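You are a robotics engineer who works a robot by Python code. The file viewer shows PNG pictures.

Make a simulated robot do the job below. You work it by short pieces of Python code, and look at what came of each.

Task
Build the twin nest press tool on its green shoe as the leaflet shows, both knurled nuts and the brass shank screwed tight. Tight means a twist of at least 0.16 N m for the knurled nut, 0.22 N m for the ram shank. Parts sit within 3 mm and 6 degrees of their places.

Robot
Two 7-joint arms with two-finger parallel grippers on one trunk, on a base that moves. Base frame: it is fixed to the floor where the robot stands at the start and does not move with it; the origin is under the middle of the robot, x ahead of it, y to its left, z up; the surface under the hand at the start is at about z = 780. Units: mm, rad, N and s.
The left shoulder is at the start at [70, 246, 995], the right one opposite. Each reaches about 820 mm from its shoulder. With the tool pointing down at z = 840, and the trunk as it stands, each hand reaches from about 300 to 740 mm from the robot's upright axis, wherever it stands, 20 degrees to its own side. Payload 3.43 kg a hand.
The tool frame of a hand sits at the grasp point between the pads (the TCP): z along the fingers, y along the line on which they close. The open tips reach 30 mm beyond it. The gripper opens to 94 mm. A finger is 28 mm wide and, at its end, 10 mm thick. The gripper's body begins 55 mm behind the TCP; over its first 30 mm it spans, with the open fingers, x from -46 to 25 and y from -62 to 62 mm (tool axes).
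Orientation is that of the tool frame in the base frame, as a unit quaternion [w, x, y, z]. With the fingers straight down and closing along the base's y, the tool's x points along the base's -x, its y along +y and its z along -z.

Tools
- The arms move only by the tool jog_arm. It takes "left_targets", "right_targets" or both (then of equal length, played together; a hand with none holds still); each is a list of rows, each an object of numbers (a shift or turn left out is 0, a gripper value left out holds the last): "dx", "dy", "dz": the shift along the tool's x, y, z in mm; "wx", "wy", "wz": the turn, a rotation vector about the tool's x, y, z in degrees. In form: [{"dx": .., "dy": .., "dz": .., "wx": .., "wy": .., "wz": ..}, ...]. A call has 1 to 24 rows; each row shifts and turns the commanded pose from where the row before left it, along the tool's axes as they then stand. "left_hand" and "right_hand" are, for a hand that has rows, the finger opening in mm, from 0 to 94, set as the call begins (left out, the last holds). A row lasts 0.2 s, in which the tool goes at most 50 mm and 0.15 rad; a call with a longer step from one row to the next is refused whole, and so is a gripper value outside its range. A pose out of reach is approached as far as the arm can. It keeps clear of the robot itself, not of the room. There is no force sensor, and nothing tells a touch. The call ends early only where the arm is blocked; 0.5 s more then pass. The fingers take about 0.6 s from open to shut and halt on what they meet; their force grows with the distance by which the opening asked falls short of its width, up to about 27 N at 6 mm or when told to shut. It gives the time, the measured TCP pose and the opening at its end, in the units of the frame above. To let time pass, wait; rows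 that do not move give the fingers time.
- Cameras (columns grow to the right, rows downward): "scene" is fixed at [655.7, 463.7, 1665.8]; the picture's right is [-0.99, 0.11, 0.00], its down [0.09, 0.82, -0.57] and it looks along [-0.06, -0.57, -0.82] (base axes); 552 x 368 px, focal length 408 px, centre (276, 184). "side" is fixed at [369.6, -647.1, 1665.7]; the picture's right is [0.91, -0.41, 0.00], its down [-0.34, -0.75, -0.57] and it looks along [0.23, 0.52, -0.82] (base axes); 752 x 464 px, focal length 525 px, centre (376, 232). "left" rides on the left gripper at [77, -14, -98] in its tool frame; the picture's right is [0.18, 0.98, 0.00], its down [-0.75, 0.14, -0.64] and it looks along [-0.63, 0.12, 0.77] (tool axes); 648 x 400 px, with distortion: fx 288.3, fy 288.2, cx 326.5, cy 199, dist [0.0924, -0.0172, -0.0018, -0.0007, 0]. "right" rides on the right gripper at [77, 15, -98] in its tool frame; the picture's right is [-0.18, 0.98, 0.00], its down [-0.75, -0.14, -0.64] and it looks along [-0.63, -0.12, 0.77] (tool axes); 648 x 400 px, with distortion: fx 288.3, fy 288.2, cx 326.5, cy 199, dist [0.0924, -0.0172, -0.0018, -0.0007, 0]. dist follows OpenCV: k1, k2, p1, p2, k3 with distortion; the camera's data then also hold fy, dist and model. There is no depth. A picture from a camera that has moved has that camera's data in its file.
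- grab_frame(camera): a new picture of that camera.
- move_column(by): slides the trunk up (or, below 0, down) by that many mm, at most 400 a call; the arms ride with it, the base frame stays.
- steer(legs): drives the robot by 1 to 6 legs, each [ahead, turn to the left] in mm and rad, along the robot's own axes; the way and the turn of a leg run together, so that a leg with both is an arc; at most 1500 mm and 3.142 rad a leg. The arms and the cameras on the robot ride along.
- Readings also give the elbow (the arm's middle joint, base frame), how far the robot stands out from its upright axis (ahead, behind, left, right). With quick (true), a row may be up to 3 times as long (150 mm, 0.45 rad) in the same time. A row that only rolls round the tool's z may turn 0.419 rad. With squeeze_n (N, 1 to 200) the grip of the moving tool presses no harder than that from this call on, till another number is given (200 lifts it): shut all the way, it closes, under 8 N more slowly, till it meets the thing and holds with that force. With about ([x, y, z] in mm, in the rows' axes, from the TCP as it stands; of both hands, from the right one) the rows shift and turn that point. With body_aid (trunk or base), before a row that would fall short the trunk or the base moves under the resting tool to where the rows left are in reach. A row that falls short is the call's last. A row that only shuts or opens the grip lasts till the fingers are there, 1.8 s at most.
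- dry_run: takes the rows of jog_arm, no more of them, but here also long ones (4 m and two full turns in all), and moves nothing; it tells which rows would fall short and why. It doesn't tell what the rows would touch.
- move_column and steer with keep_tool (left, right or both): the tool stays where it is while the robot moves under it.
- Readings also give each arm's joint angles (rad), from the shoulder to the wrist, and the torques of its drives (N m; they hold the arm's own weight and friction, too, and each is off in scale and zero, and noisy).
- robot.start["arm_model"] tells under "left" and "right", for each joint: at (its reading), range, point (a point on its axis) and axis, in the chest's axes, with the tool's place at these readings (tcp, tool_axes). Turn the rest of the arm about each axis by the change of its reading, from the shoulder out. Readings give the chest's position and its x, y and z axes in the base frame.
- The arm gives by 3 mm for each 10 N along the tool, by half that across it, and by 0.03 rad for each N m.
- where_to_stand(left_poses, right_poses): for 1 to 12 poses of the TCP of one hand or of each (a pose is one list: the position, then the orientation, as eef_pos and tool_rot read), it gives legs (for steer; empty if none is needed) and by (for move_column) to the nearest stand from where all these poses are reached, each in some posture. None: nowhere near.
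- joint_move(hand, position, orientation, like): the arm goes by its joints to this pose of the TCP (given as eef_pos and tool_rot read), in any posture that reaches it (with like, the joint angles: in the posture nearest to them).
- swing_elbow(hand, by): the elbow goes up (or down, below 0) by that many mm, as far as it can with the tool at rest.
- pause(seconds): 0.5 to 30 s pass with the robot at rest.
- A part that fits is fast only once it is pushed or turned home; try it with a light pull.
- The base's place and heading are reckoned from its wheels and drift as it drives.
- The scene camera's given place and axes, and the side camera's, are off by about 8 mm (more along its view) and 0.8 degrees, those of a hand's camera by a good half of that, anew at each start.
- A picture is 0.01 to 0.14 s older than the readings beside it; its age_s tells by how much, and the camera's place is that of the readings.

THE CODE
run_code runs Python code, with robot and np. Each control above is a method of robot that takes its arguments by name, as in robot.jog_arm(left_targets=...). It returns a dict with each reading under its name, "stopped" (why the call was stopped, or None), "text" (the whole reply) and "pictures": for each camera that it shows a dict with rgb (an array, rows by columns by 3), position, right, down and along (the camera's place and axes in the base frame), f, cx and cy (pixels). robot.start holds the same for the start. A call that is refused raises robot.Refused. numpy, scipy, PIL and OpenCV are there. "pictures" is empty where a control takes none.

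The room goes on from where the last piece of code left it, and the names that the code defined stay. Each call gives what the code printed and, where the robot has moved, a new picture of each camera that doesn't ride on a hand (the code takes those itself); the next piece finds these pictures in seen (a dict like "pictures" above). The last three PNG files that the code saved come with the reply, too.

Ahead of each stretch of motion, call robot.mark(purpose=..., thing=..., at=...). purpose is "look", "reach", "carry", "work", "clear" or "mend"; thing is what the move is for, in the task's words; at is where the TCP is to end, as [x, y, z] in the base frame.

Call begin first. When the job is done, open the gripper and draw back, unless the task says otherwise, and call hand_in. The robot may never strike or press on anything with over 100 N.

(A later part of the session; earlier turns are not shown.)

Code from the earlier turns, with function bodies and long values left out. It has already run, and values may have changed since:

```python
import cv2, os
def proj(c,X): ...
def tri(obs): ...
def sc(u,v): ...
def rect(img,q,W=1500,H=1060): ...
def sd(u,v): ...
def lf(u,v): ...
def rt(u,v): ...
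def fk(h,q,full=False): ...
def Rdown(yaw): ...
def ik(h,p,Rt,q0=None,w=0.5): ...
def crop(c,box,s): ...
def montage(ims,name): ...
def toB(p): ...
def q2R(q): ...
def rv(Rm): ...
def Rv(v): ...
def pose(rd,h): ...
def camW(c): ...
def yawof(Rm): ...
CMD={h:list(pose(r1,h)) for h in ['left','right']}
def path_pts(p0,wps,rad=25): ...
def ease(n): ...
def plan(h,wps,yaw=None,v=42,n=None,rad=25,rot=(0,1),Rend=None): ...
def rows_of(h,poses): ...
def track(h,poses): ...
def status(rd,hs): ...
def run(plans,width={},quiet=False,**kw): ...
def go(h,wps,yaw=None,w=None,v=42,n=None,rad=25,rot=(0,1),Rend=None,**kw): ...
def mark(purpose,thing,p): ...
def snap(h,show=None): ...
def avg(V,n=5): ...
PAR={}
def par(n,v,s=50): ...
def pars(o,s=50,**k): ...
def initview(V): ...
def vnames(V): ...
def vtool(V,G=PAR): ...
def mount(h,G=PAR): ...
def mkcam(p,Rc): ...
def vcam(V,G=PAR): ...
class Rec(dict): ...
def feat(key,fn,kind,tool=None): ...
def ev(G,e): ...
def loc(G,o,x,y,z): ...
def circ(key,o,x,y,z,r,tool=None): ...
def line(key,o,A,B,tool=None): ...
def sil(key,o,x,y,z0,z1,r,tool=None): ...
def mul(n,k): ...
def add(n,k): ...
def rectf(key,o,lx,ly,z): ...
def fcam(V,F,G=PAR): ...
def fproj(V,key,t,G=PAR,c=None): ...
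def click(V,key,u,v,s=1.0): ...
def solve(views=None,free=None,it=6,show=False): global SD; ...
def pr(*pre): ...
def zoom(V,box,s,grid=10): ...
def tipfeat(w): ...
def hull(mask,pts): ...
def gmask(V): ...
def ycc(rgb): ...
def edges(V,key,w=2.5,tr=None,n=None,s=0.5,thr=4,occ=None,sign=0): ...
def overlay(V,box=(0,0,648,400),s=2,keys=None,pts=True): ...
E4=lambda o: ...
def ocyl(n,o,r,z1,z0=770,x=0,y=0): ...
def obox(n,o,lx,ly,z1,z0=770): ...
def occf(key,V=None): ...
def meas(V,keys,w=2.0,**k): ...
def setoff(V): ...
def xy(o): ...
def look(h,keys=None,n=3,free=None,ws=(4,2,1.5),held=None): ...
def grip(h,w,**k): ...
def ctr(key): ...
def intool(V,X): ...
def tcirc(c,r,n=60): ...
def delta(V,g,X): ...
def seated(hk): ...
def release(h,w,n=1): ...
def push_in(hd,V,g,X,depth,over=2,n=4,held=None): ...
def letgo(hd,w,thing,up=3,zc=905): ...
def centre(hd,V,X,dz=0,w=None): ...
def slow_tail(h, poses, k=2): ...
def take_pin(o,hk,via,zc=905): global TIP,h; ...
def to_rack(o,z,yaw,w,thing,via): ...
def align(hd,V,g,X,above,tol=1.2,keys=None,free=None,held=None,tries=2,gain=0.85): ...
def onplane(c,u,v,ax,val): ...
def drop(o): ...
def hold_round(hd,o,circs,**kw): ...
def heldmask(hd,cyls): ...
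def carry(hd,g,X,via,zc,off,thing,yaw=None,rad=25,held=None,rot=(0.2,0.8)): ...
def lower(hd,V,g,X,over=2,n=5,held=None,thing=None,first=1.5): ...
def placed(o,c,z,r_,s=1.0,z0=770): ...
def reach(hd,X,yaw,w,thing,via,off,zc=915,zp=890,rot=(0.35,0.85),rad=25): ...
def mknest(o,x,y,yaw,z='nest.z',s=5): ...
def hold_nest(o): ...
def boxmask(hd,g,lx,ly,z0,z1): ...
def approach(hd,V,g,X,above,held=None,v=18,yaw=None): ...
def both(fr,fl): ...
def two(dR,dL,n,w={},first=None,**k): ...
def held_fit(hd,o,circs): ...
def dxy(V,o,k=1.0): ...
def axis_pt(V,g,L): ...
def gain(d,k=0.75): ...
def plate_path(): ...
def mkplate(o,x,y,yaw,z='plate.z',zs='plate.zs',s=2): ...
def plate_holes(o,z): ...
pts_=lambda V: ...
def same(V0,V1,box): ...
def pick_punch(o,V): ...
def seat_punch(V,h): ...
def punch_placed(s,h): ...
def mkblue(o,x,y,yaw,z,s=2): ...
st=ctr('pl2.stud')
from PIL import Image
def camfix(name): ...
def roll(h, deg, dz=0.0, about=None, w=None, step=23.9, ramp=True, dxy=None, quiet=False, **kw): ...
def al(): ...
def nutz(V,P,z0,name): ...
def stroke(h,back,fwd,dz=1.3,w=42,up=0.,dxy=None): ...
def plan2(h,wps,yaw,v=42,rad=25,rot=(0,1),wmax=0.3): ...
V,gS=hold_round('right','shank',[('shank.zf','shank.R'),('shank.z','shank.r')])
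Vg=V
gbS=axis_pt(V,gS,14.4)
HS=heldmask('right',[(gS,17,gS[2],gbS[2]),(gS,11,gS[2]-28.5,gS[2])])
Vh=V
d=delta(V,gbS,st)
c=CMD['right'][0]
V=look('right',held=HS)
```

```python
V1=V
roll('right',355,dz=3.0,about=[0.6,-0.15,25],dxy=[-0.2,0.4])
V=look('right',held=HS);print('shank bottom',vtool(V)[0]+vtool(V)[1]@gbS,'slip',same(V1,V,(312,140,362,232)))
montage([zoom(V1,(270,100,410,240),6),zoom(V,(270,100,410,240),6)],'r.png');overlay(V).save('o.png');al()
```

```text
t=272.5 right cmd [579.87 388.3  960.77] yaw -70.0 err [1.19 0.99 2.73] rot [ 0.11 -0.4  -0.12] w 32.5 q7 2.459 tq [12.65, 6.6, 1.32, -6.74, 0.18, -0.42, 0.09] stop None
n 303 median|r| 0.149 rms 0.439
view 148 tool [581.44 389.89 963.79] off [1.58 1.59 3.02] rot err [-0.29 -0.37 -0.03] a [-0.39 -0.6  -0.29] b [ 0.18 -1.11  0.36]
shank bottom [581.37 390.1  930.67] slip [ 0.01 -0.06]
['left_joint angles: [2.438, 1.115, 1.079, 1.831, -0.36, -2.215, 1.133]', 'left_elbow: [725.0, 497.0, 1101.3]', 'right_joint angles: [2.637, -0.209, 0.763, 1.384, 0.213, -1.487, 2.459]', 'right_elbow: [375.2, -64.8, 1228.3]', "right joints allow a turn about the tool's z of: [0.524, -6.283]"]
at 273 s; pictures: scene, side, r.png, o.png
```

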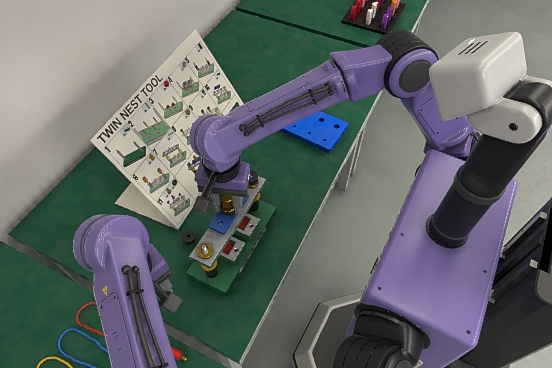

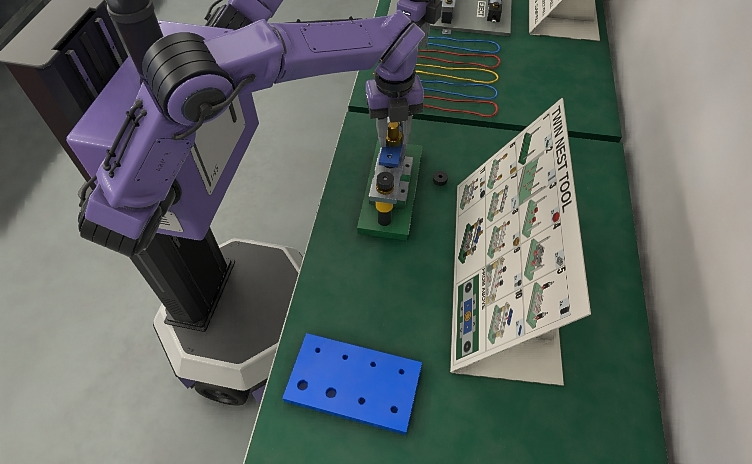

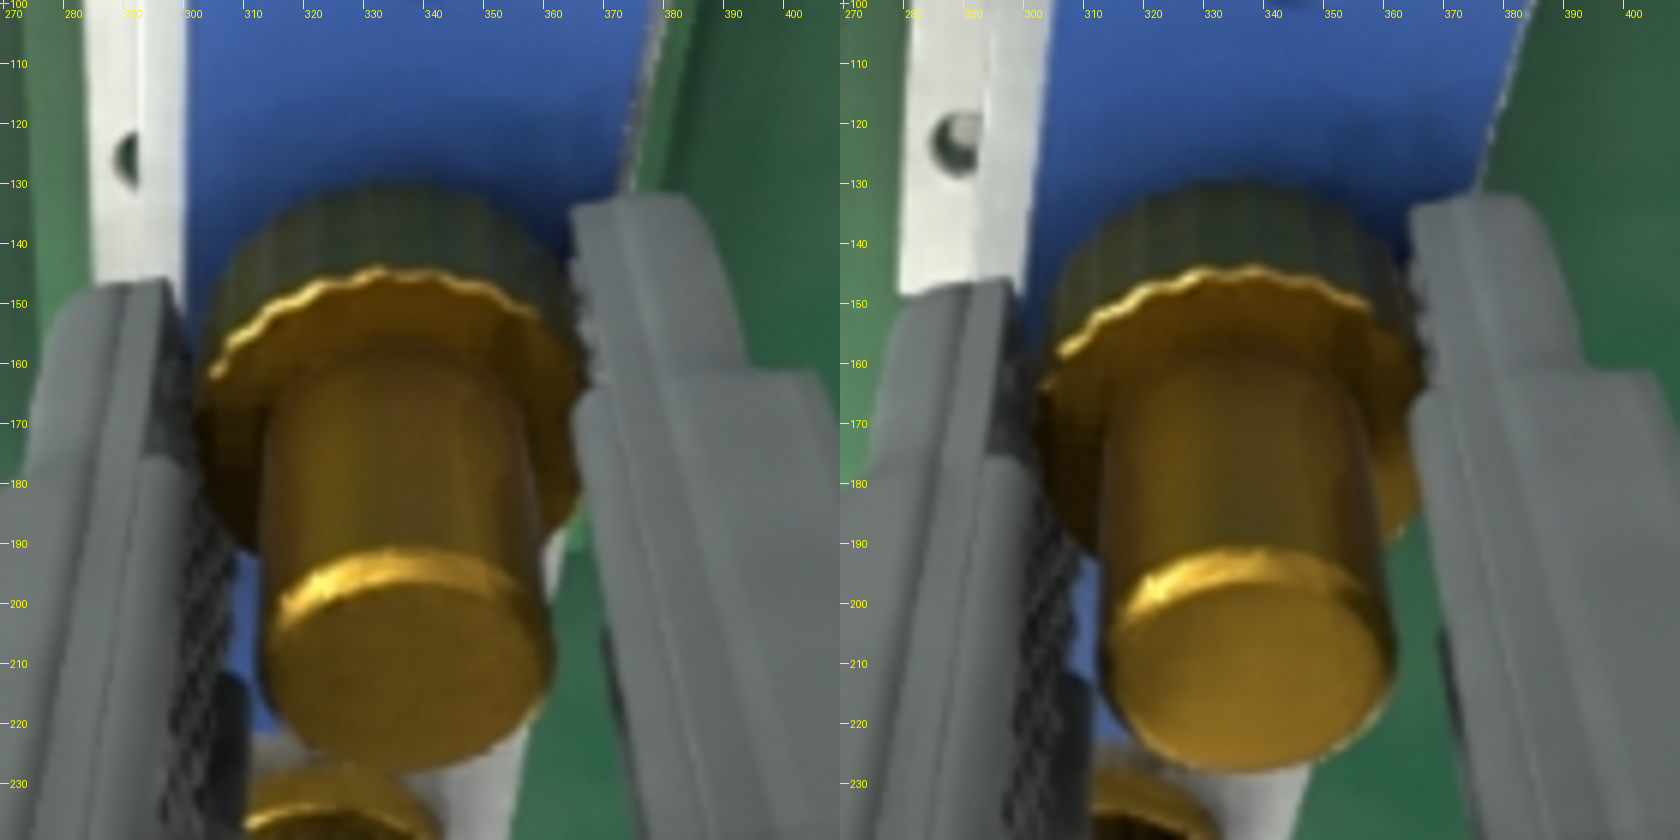

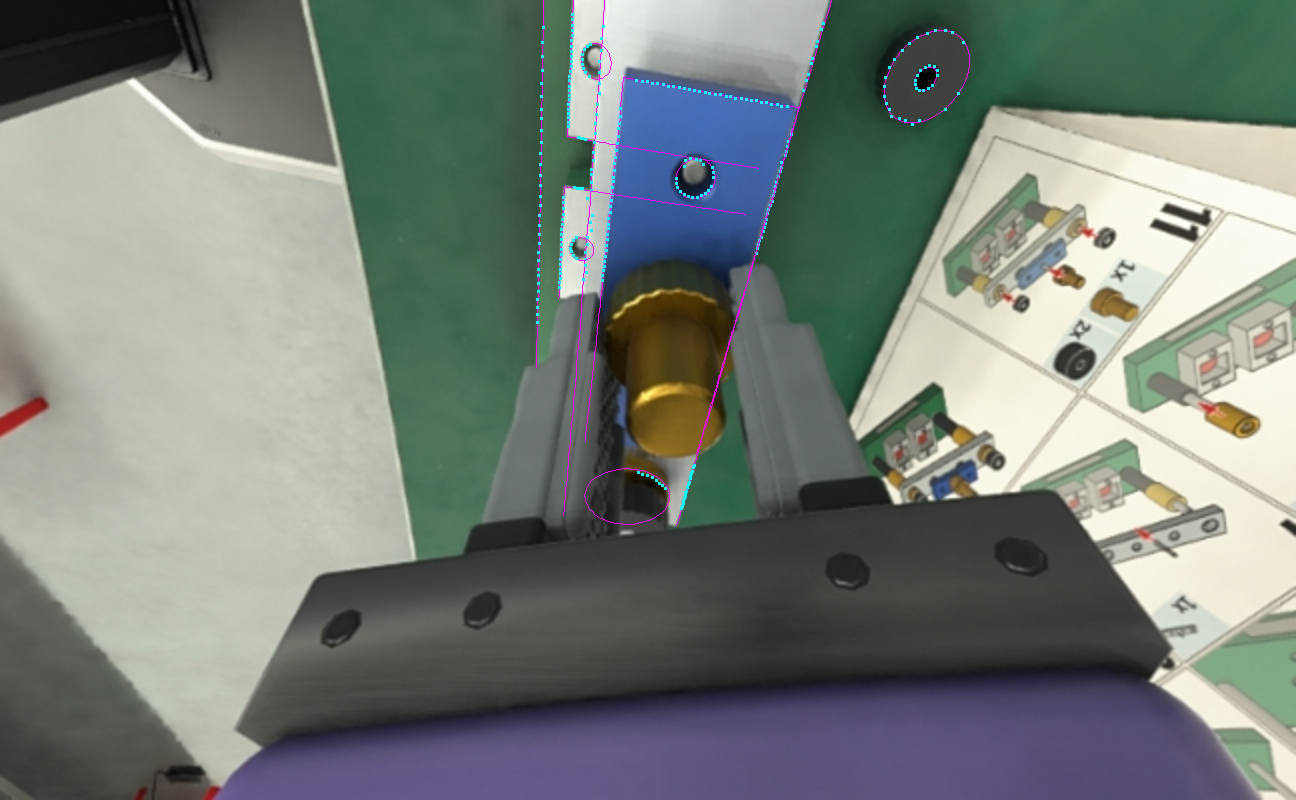

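```python
def shankz(V,z0):
    name='s%d'%V['id'];pars(name,0.3,x=st[0],y=st[1]);par(name+'.z',z0,5);par(name+'.zt',z0+28.5,5)
    circ(name+'.f',name,0,0,name+'.z',16.8)
    for w in(3,2,1.5):
        hd,V['held']=V['held'],None
        edges(V,name+'.f',w=w,tr='near',occ=occf(name+'.f',V));V['held']=hd
        solve([V['id']],[name+'.'],it=3)
    print('flange top z',round(PAR[name+'.z'],2),'bottom',round(PAR[name+'.z']-14.4,2),xy(name));return PAR[name+'.z']
shankz(V,945)
V1=V
stroke('right',355,355,dz=0,w=44,up=1.5,dxy=[0,0.3])
V=look('right',held=HS);print('stud in tool',intool(V,st));shankz(V,943.8)
montage([zoom(V1,(270,100,410,240),6),zoom(V,(270,100,410,240),6)],'r.png')
```

```text
flange top z 945.16 bottom 930.76 [581.34 390.65]
grip width 32.8
t=281.7 right cmd [579.87 388.6  960.77] yaw -70.0 err [ 0.11 -0.04  1.33] rot [ 0.11 -0.4  -0.12] w 32.3 q7 2.443 tq [15.07, 9.57, 1.46, -8.81, -0.04, -0.23, -0.04] stop None
n 307 median|r| 0.185 rms 0.48
view 149 tool [581.55 389.69 962.8 ] off [1.68 1.08 2.03] rot err [-0.36 -0.3  -0.  ] a [-1.57 -1.12 -0.7 ] b [-0.68 -1.03 -1.21]
stud in tool [ 1.12  0.13 22.34]
flange top z 944.3 bottom 929.9 [581.3  390.63]
at 282 s; pictures: scene, side, r.png
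```

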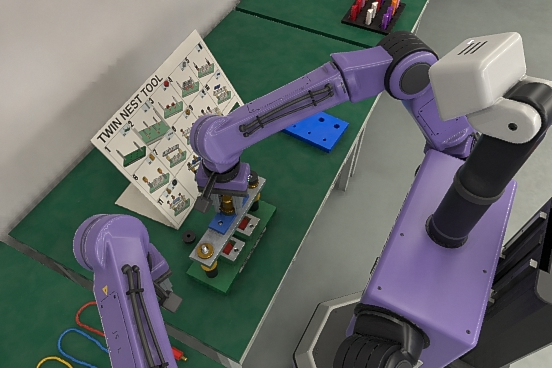

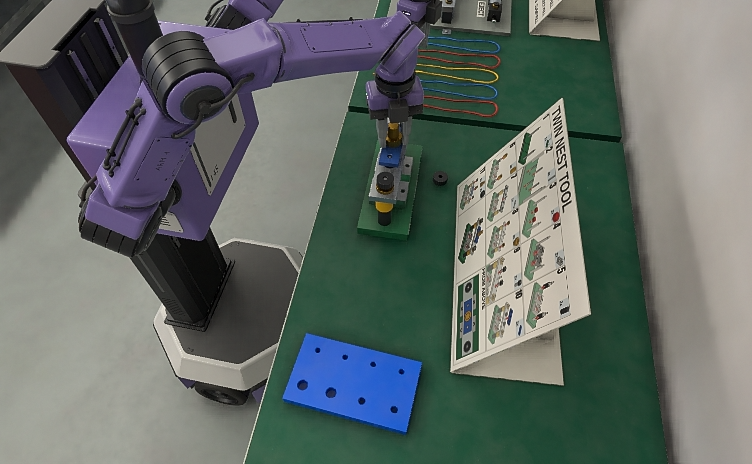

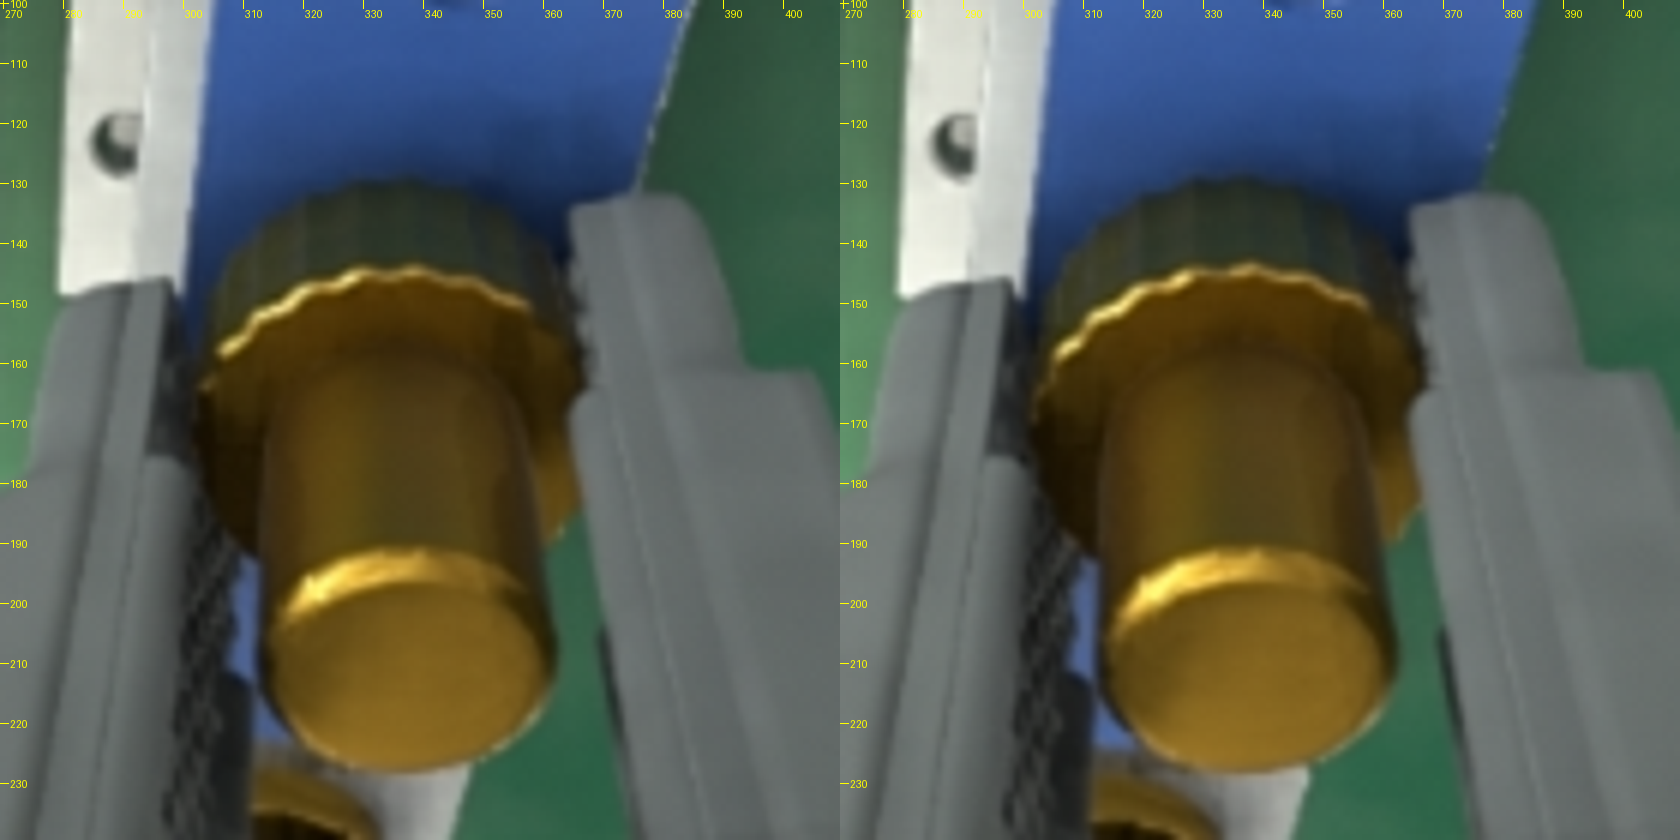

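```python
V1=V
stroke('right',355,355,dz=0.8,w=44,up=0.5,dxy=[0,0.3])
V=look('right',held=HS);print('stud in tool',intool(V,st));shankz(V,943)
montage([zoom(V1,(270,100,410,240),6),zoom(V,(270,100,410,240),6)],'r.png')
```

```text
grip width 33.0
t=291.1 right cmd [579.87 388.9  959.97] yaw -70.0 err [2.17 1.78 0.63] rot [ 0.22 -0.07 -0.37] w 32.5 q7 2.449 tq [13.56, 8.55, -1.06, -7.65, -1.03, -0.53, 0.06] stop None
n 310 median|r| 0.165 rms 0.445
view 150 tool [581.13 391.17 961.02] off [1.26 2.27 1.05] rot err [-0.13 -0.27 -0.26] a [ 0.91 -0.48 -0.42] b [ 0.91 -0.85  0.07]
stud in tool [-0.52  0.01 20.58]
flange top z 942.79 bottom 928.39 [581.43 390.66]
at 291 s; pictures: scene, side, r.png
```

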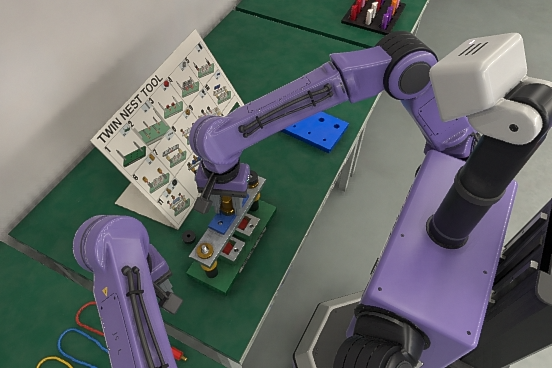

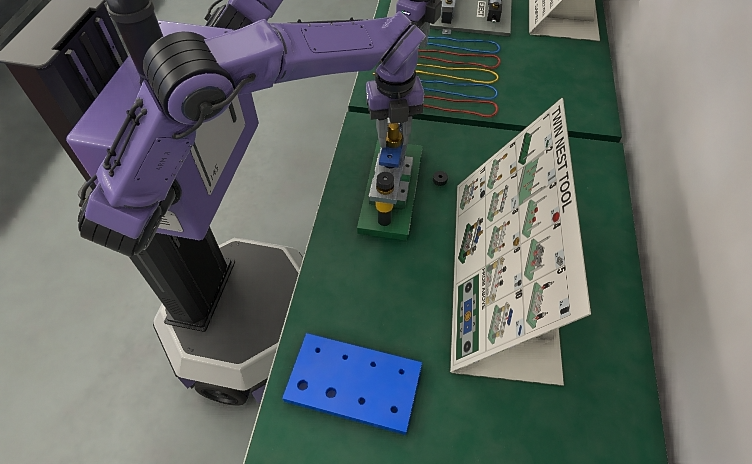

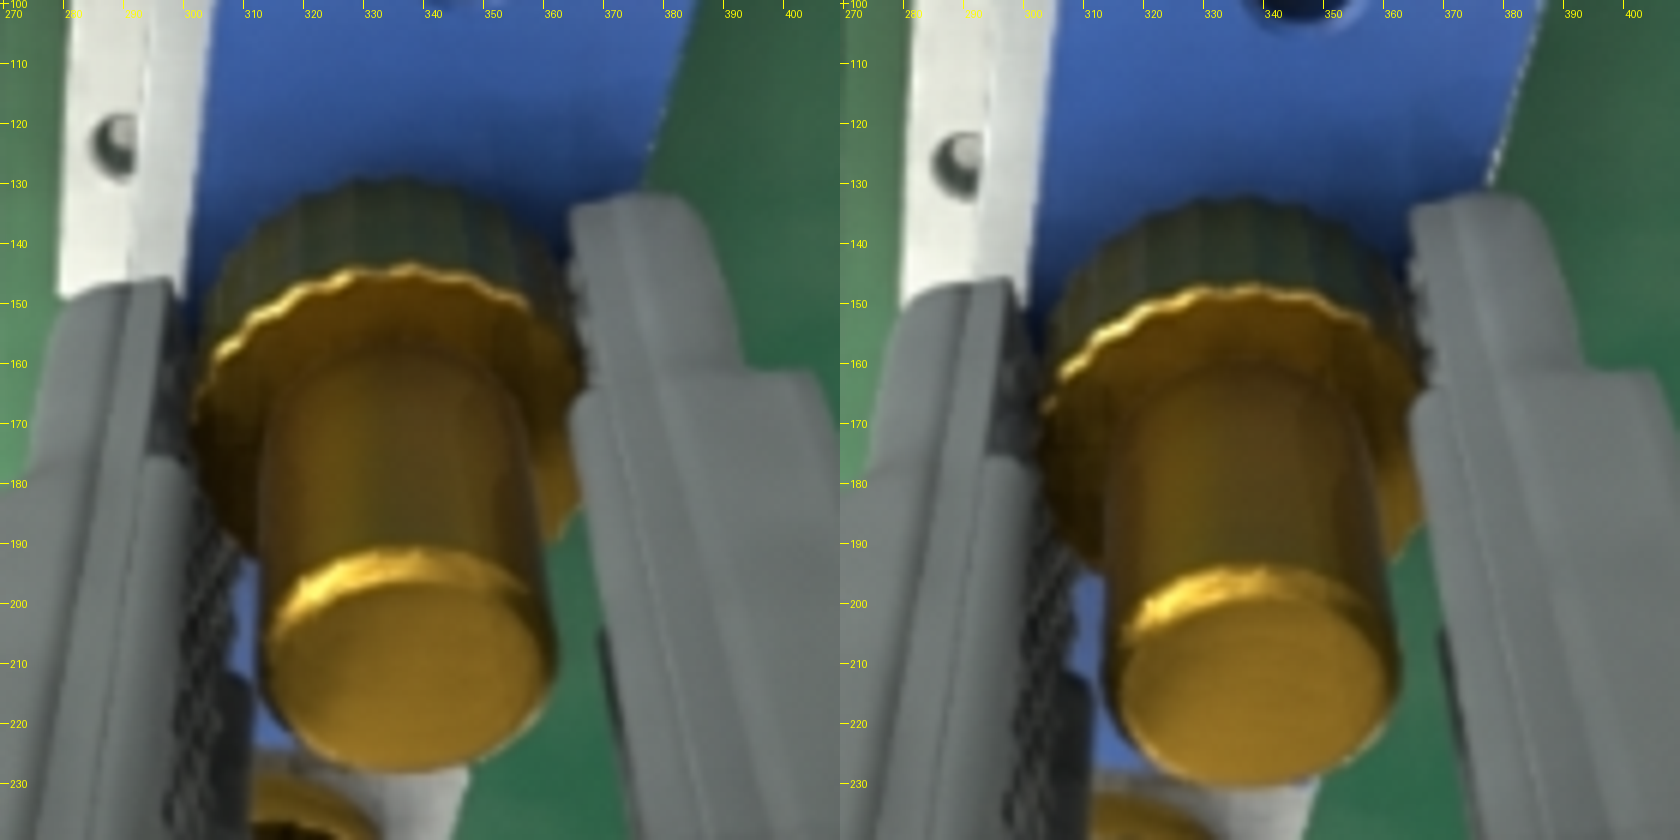

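```python
V1=V
stroke('right',355,200,dz=0.2,w=44,up=0.4)
V=look('right',held=HS);print('stud in tool',intool(V,st));shankz(V,942.2)
montage([zoom(V1,(270,100,410,240),6),zoom(V,(270,100,410,240),6)],'r.png')
```

```text
grip width 32.9
t=299.0 right cmd [579.87 388.9  959.77] yaw 85.0 err [ 1.81  1.78 -0.47] rot [ 0.26 -0.02 -0.59] w 32.6 q7 0.138 tq [15.43, 6.13, 3.33, -6.93, -0.7, -1.1, 0.09] stop None
n 318 median|r| 0.147 rms 0.416
view 151 tool [581.65 391.38 959.7 ] off [ 1.78  2.47 -0.07] rot err [ 0.11 -0.1  -0.4 ] a [ 0.03 -0.69 -0.4 ] b [ 1.08 -1.06 -0.42]
stud in tool [ 0.79  0.2  19.25]
flange top z 943.38 bottom 928.98 [581.48 390.61]
at 299 s; pictures: scene, side, r.png
```

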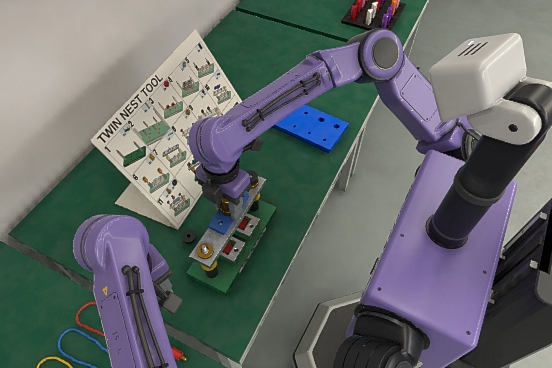

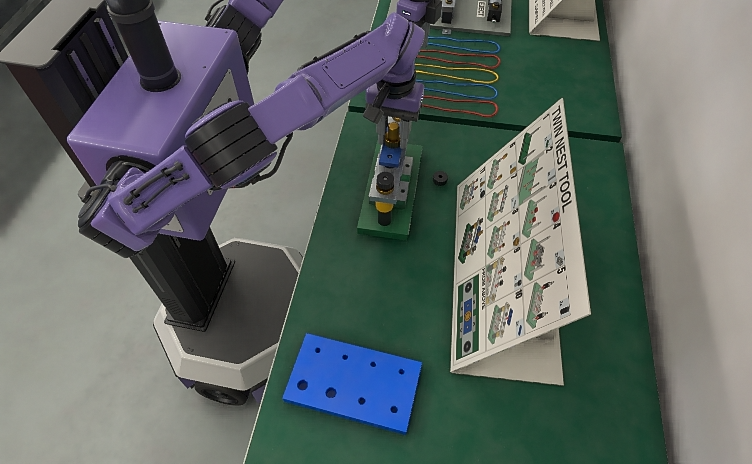

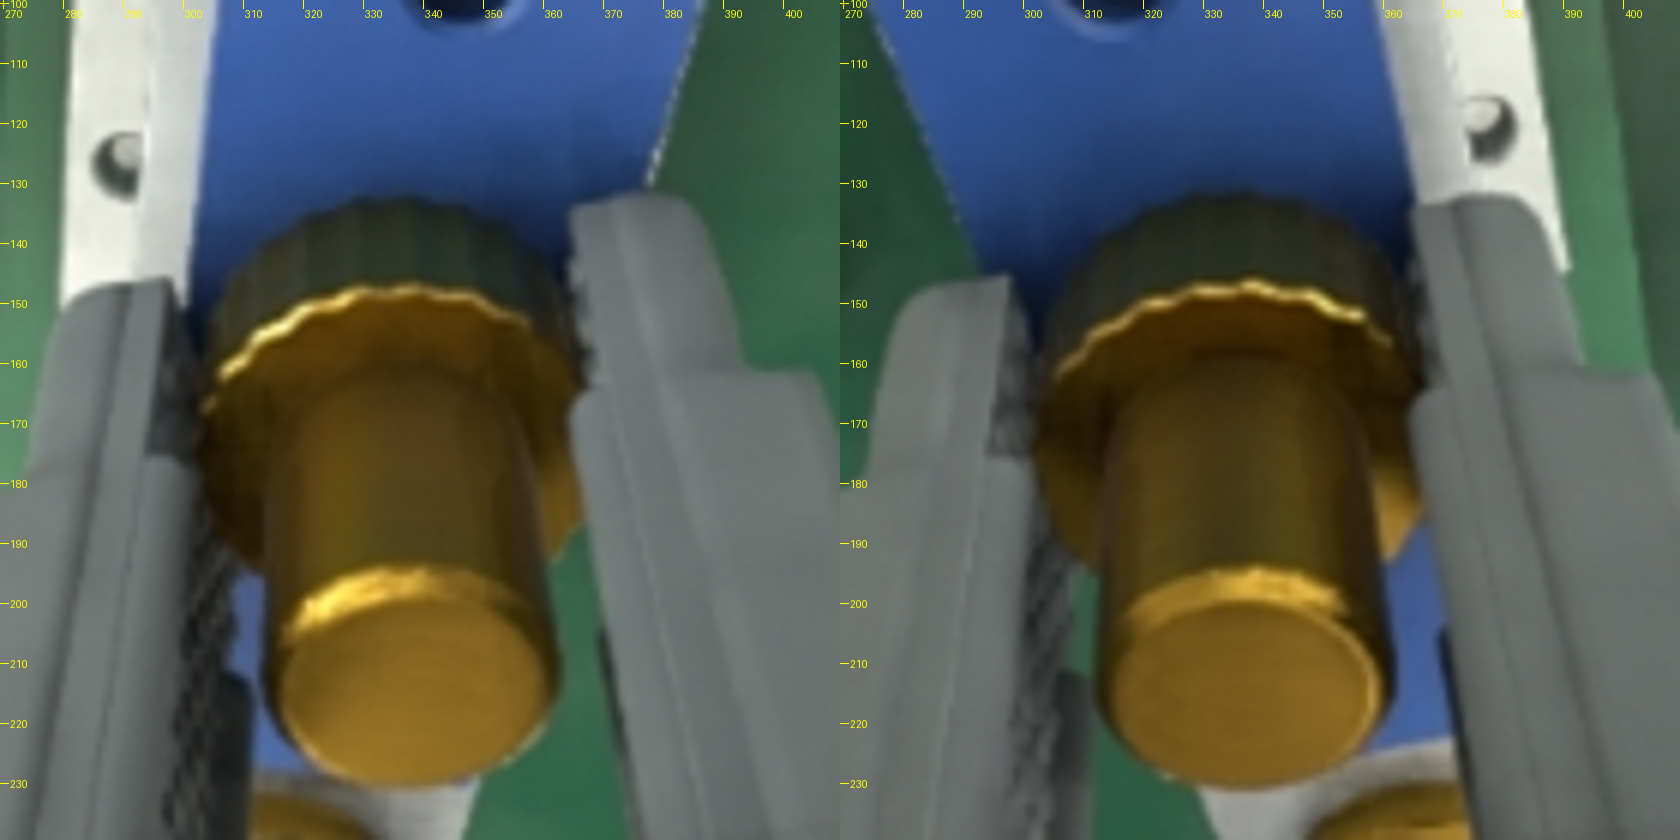

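```python
V1=V
roll('right',155,dz=0.2)
V=look('right',held=HS);print('stud in tool',intool(V,st));shankz(V,942)
montage([zoom(V1,(270,100,410,240),6),zoom(V,(270,100,410,240),6)],'r.png')
```

```text
t=301.1 right cmd [579.87 388.9  959.57] yaw -70.0 err [ 1.29  1.67 -0.87] rot [ 0.29 -0.21 -0.44] w 32.6 q7 2.454 tq [13.83, 8.11, 0.35, -8.23, -0.4, -0.32, 0.09] stop None
n 308 median|r| 0.167 rms 0.494
view 152 tool [581.33 390.28 959.4 ] off [ 1.47  1.38 -0.17] rot err [-0.11 -0.28 -0.26] a [-0.18  0.29 -0.7 ] b [ 0.54 -0.28 -0.6 ]
stud in tool [ 0.38  0.12 18.96]
flange top z 942.11 bottom 927.71 [581.35 390.65]
at 301 s; pictures: scene, side, r.png
```

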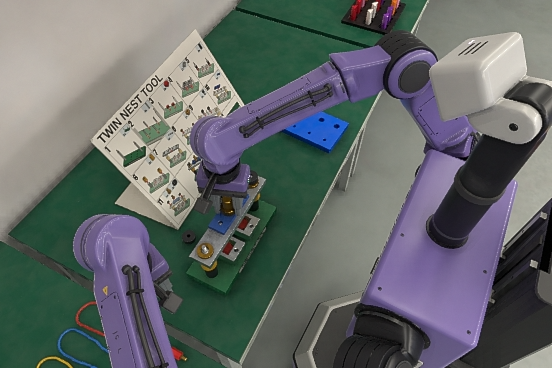

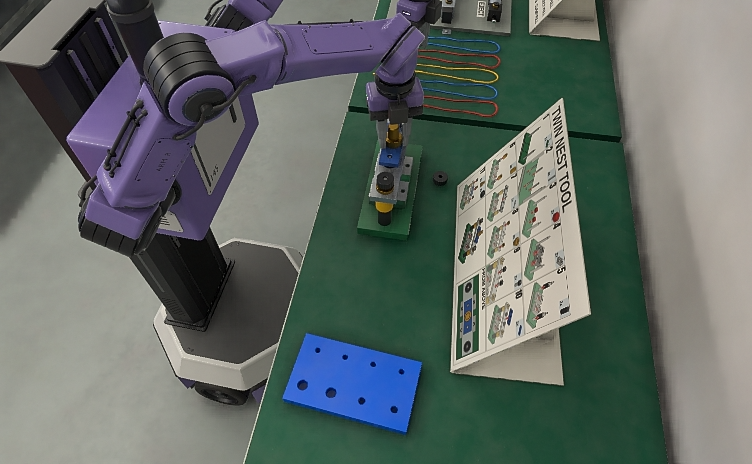

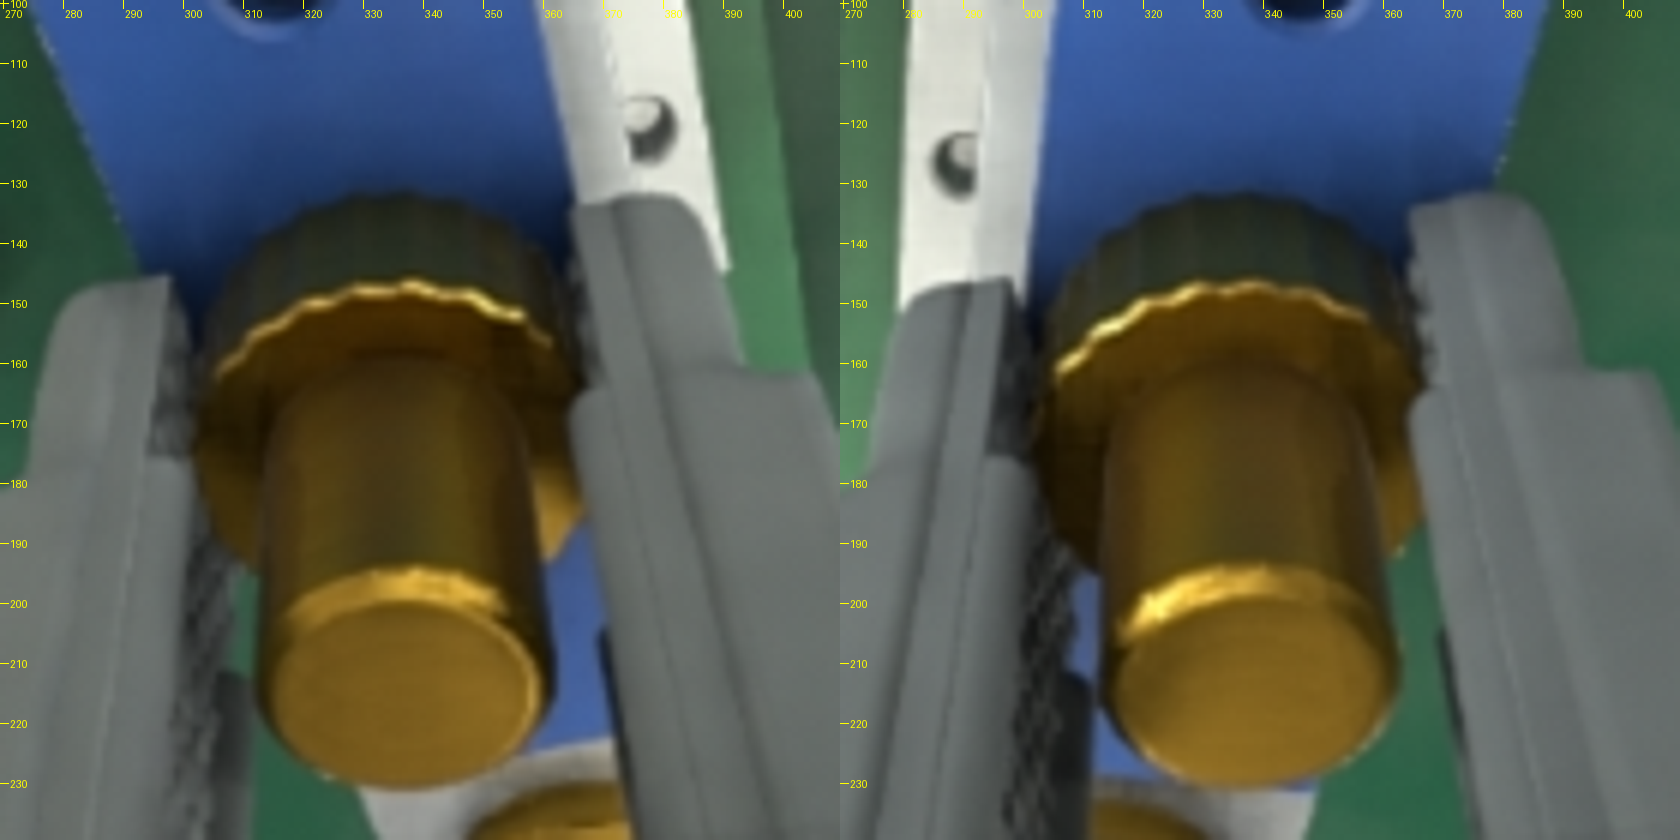

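```python
V1=V
stroke('right',215,150,dz=-0.4,w=44,up=0.6)
V=look('right',held=HS);print('stud in tool',intool(V,st));shankz(V,942)
montage([zoom(V1,(270,100,410,240),6),zoom(V,(270,100,410,240),6)],'r.png')
```

```text
grip width 33.0
t=307.0 right cmd [579.87 388.9  959.97] yaw -5.0 err [-0.29  1.32  0.93] rot [0.22 0.06 0.46] w 33.7 q7 1.552 tq [14.49, 8.01, 1.64, -7.06, -0.71, -0.91, 0.33] stop None
n 511 median|r| 0.301 rms 0.656
view 153 tool [580.22 390.51 960.43] off [0.36 1.6  0.46] rot err [0.18 0.05 0.58] a [-0.65 -0.28  0.47] b [0.72 0.74 1.71]
stud in tool [-1.2   0.16 19.99]
flange top z 942.63 bottom 928.23 [581.38 390.59]
at 307 s; pictures: scene, side, r.png
```

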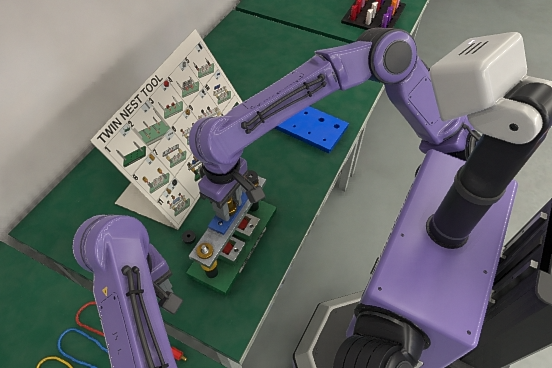

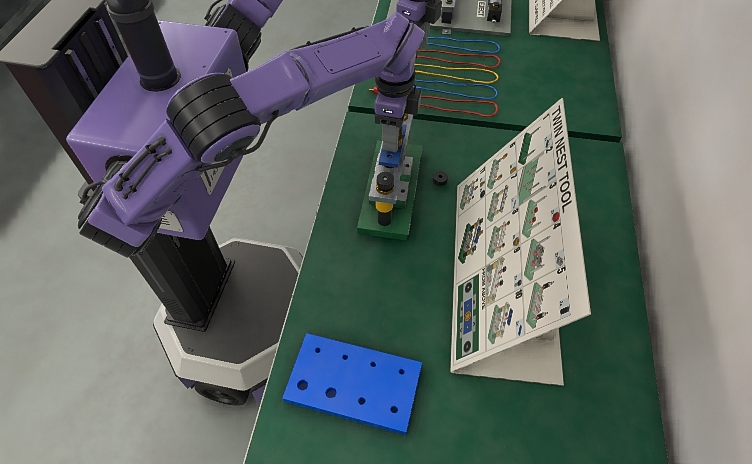

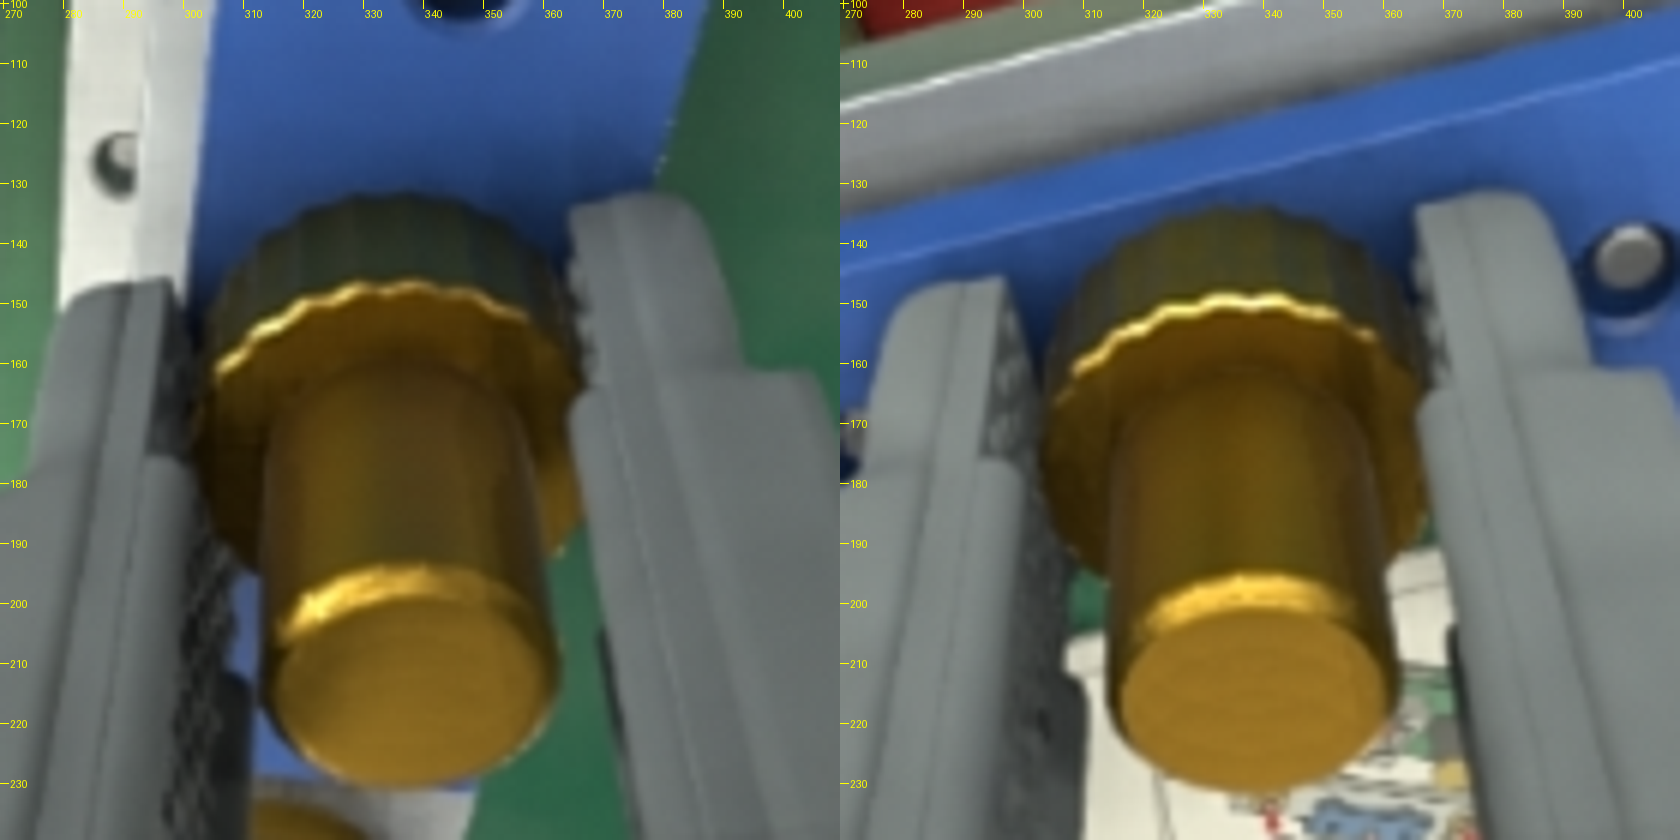

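```python
V1=V
roll('right',22,dz=0)
V=look('right',held=HS);print('stud in tool',intool(V,st));shankz(V,942)
def unwrap(V,P,z,r0,r1,a0=0,a1=360,s=4):
    a=np.radians(np.arange(a0,a1,1/s));rr=np.linspace(r1,r0,int((r1-r0)*14))
    X=np.stack([P[0]+rr[:,None]*np.cos(a),P[1]+rr[:,None]*np.sin(a),z+0*rr[:,None]*a],-1).reshape(-1,3)
    q=proj(vcam(V),X).reshape(len(rr),len(a),2).astype(np.float32)
    return cv2.remap(V['rgb'],q[...,0],q[...,1],cv2.INTER_CUBIC)
U=np.vstack([unwrap(v,st,942.4,13,20,90,250,8) for v in(V1,V)]);Image.fromarray(U).save('u.png')
montage([zoom(V1,(270,100,410,240),6),zoom(V,(270,100,410,240),6)],'r.png')
```

```text
t=307.6 right cmd [579.87 388.9  959.97] yaw -27.0 err [-0.13  1.8   1.23] rot [ 0.13 -0.22  0.69] w 33.0 q7 1.854 tq [14.88, 7.94, 1.28, -7.55, -0.38, -0.73, 0.49] stop None
n 476 median|r| 0.266 rms 0.63
view 154 tool [580.21 390.92 960.45] off [0.35 2.02 0.48] rot err [ 0.12 -0.19  0.93] a [-0.48 -0.22  0.75] b [ 0.32 -0.37  0.26]
stud in tool [-1.16  0.21 20.  ]
flange top z 942.4 bottom 928.0 [581.34 390.57]
at 308 s; pictures: scene, side, u.png, r.png
```

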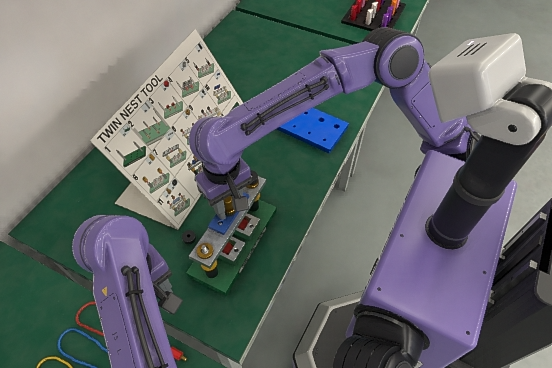

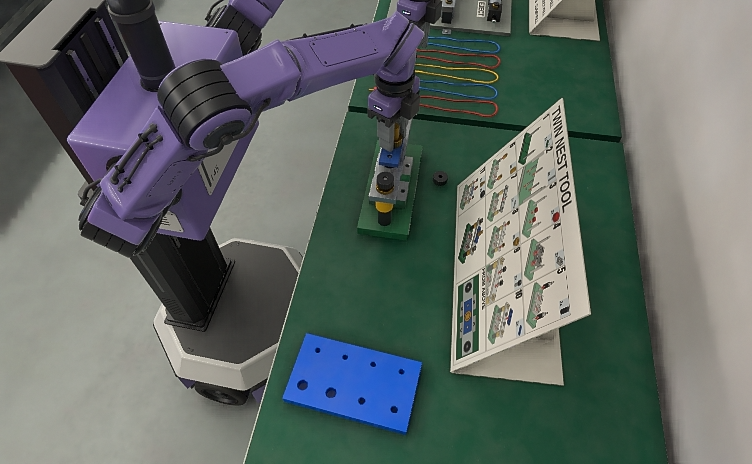

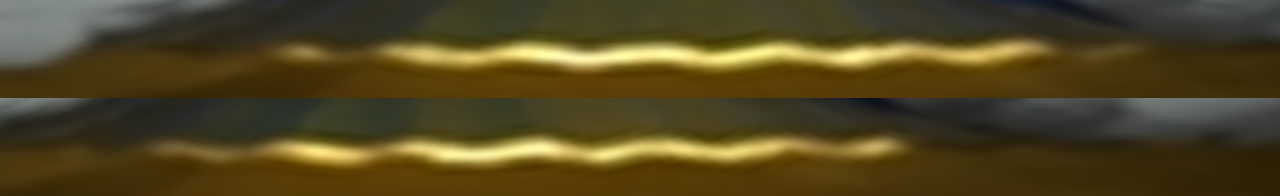

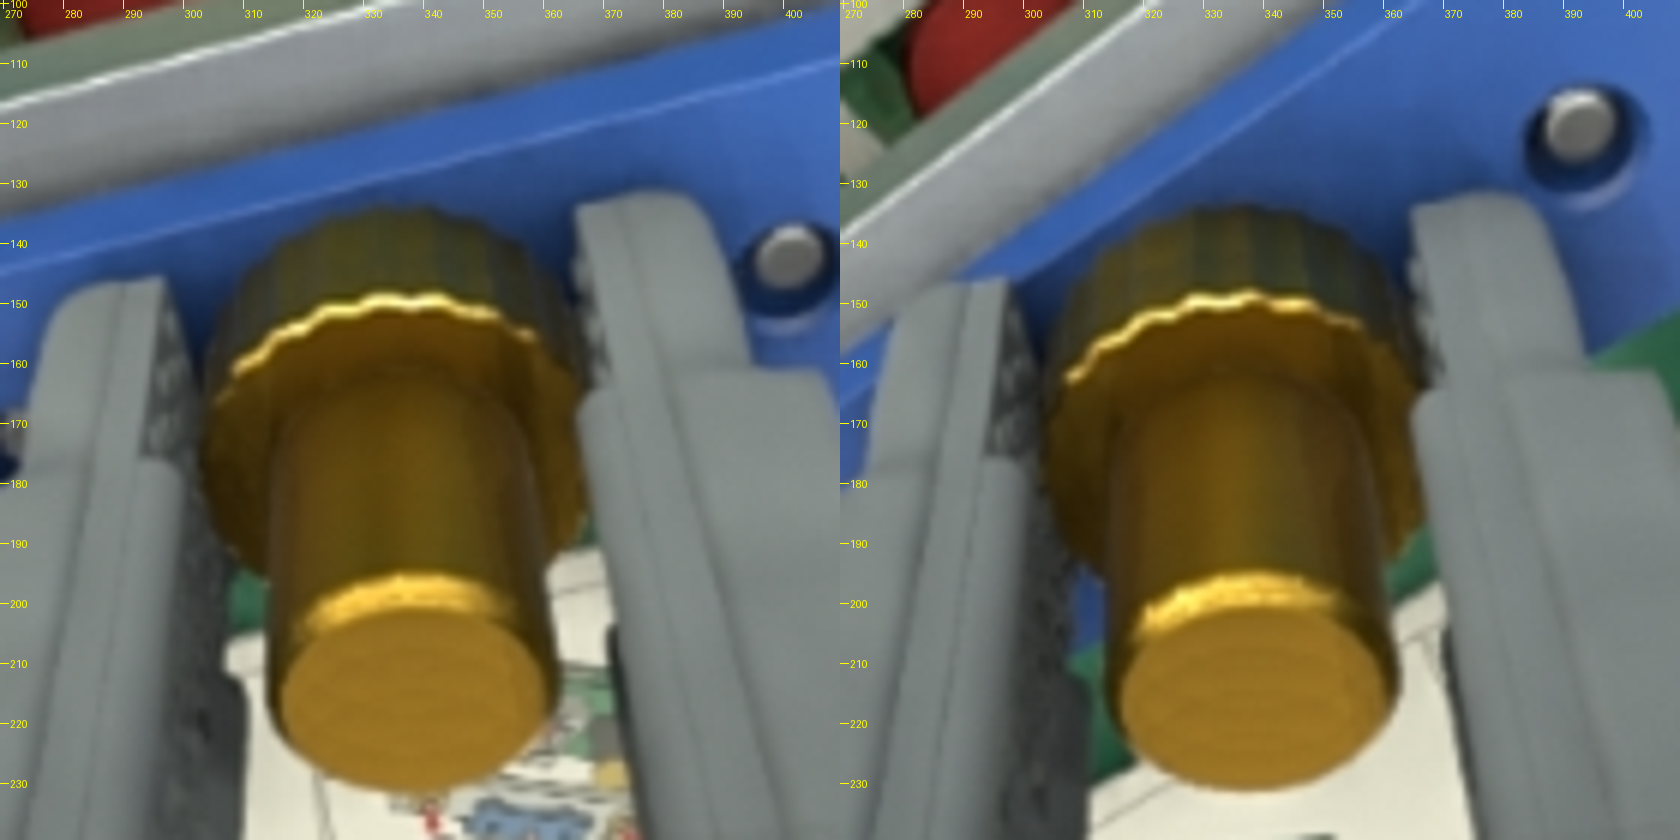

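```python
c=CMD['right'][0].copy();nl=xy('nutL')
fr=lambda n:plan('right',[np.r_[c[:2],1022],[540,130,1000]],yaw=40,rad=22,rot=(0.15,1),n=n)
fl=lambda n:plan('left',[np.r_[nl[0]-15,nl[1]+45,985],np.r_[nl,940],np.r_[nl,852]],yaw=72,rad=40,rot=(0,0.72),n=n)
PR,PL=fr(None),slow_tail('left',fl(None),1);PL=[tuple(CMD['left'])]*2+PL;print(len(PR),len(PL))
print(robot.dry_run(left_targets=rows_of('left',PL[2:]+[(np.r_[nl,813],PL[-1][1])]))['text'])
print(robot.dry_run(right_targets=rows_of('right',PR))['text'])
def hp(p,Rm,h):
    s=1 if h=='right' else -1
    return np.array([p+Rm@np.array(q) for q in [[0,0,30],[84,14*s,-85],[84,14*s,-130],[0,0,-70],[0,0,-150],[0,0,-230]]])
for i in range(len(PL)):
    a=PR[min(i,len(PR)-1)];b=PL[i];A,B=hp(*a,'right'),hp(*b,'left')
    print(i,a[0].round(),b[0].round(),round(yawof(b[1])),'min',np.linalg.norm(A[:,None]-B[None],axis=2).min().round(),'leftcam',B[1].round())
```

```text
11 20
left hand would fall short: row 9, 10 (row 9: the arm would meet the other arm; short by 14.0 mm and 0.105 rad; another posture of the arm reaches the last pose; with body_aid the robot looks for a place from which the rows are in reach)
every row is in reach
0 [580. 389. 975.] [590. 630. 990.] -20 min 206.0 leftcam [ 506.  646. 1075.]
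1 [ 580.  389. 1005.] [590. 630. 990.] -20 min 206.0 leftcam [ 506.  646. 1075.]
2 [ 576.  364. 1020.] [594. 622. 990.] -16 min 228.0 leftcam [ 510.  632. 1075.]
3 [ 571.  331. 1017.] [603. 605. 989.] -9 min 245.0 leftcam [ 518.  604. 1074.]
4 [ 566.  298. 1014.] [612. 587. 989.] -1 min 262.0 leftcam [ 528.  574. 1074.]
5 [ 561.  266. 1012.] [621. 569. 988.] 8 min 279.0 leftcam [ 540.  544. 1073.]
6 [ 556.  233. 1009.] [631. 551. 987.] 16 min 281.0 leftcam [ 554.  514. 1072.]
7 [ 551.  200. 1006.] [640. 533. 987.] 24 min 286.0 leftcam [ 569.  486. 1072.]
8 [ 546.  168. 1003.] [649. 515. 986.] 32 min 293.0 leftcam [ 586.  458. 1071.]
9 [ 542.  143. 1001.] [658. 497. 985.] 41 min 295.0 leftcam [ 604.  431. 1070.]
10 [ 540.  130. 1000.] [666. 479. 979.] 49 min 288.0 leftcam [ 622.  406. 1064.]
11 [ 540.  130. 1000.] [673. 463. 968.] 57 min 274.0 leftcam [ 639.  385. 1053.]
12 [ 540.  130. 1000.] [677. 449. 954.] 65 min 264.0 leftcam [ 655.  367. 1039.]
13 [ 540.  130. 1000.] [681. 439. 936.] 72 min 259.0 leftcam [ 668.  355. 1021.]
14 [ 540.  130. 1000.] [682. 435. 916.] 72 min 257.0 leftcam [ 669.  351. 1001.]
15 [ 540.  130. 1000.] [682. 434. 896.] 72 min 256.0 leftcam [670. 350. 981.]
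16 [ 540.  130. 1000.] [682. 434. 876.] 72 min 256.0 leftcam [670. 350. 961.]
17 [ 540.  130. 1000.] [682. 434. 860.] 72 min 256.0 leftcam [670. 350. 945.]
18 [ 540.  130. 1000.] [682. 434. 853.] 72 min 256.0 leftcam [670. 350. 938.]
19 [ 540.  130. 1000.] [682. 434. 852.] 72 min 256.0 leftcam [670. 350. 937.]
at 308 s; pictures: scene, side
```

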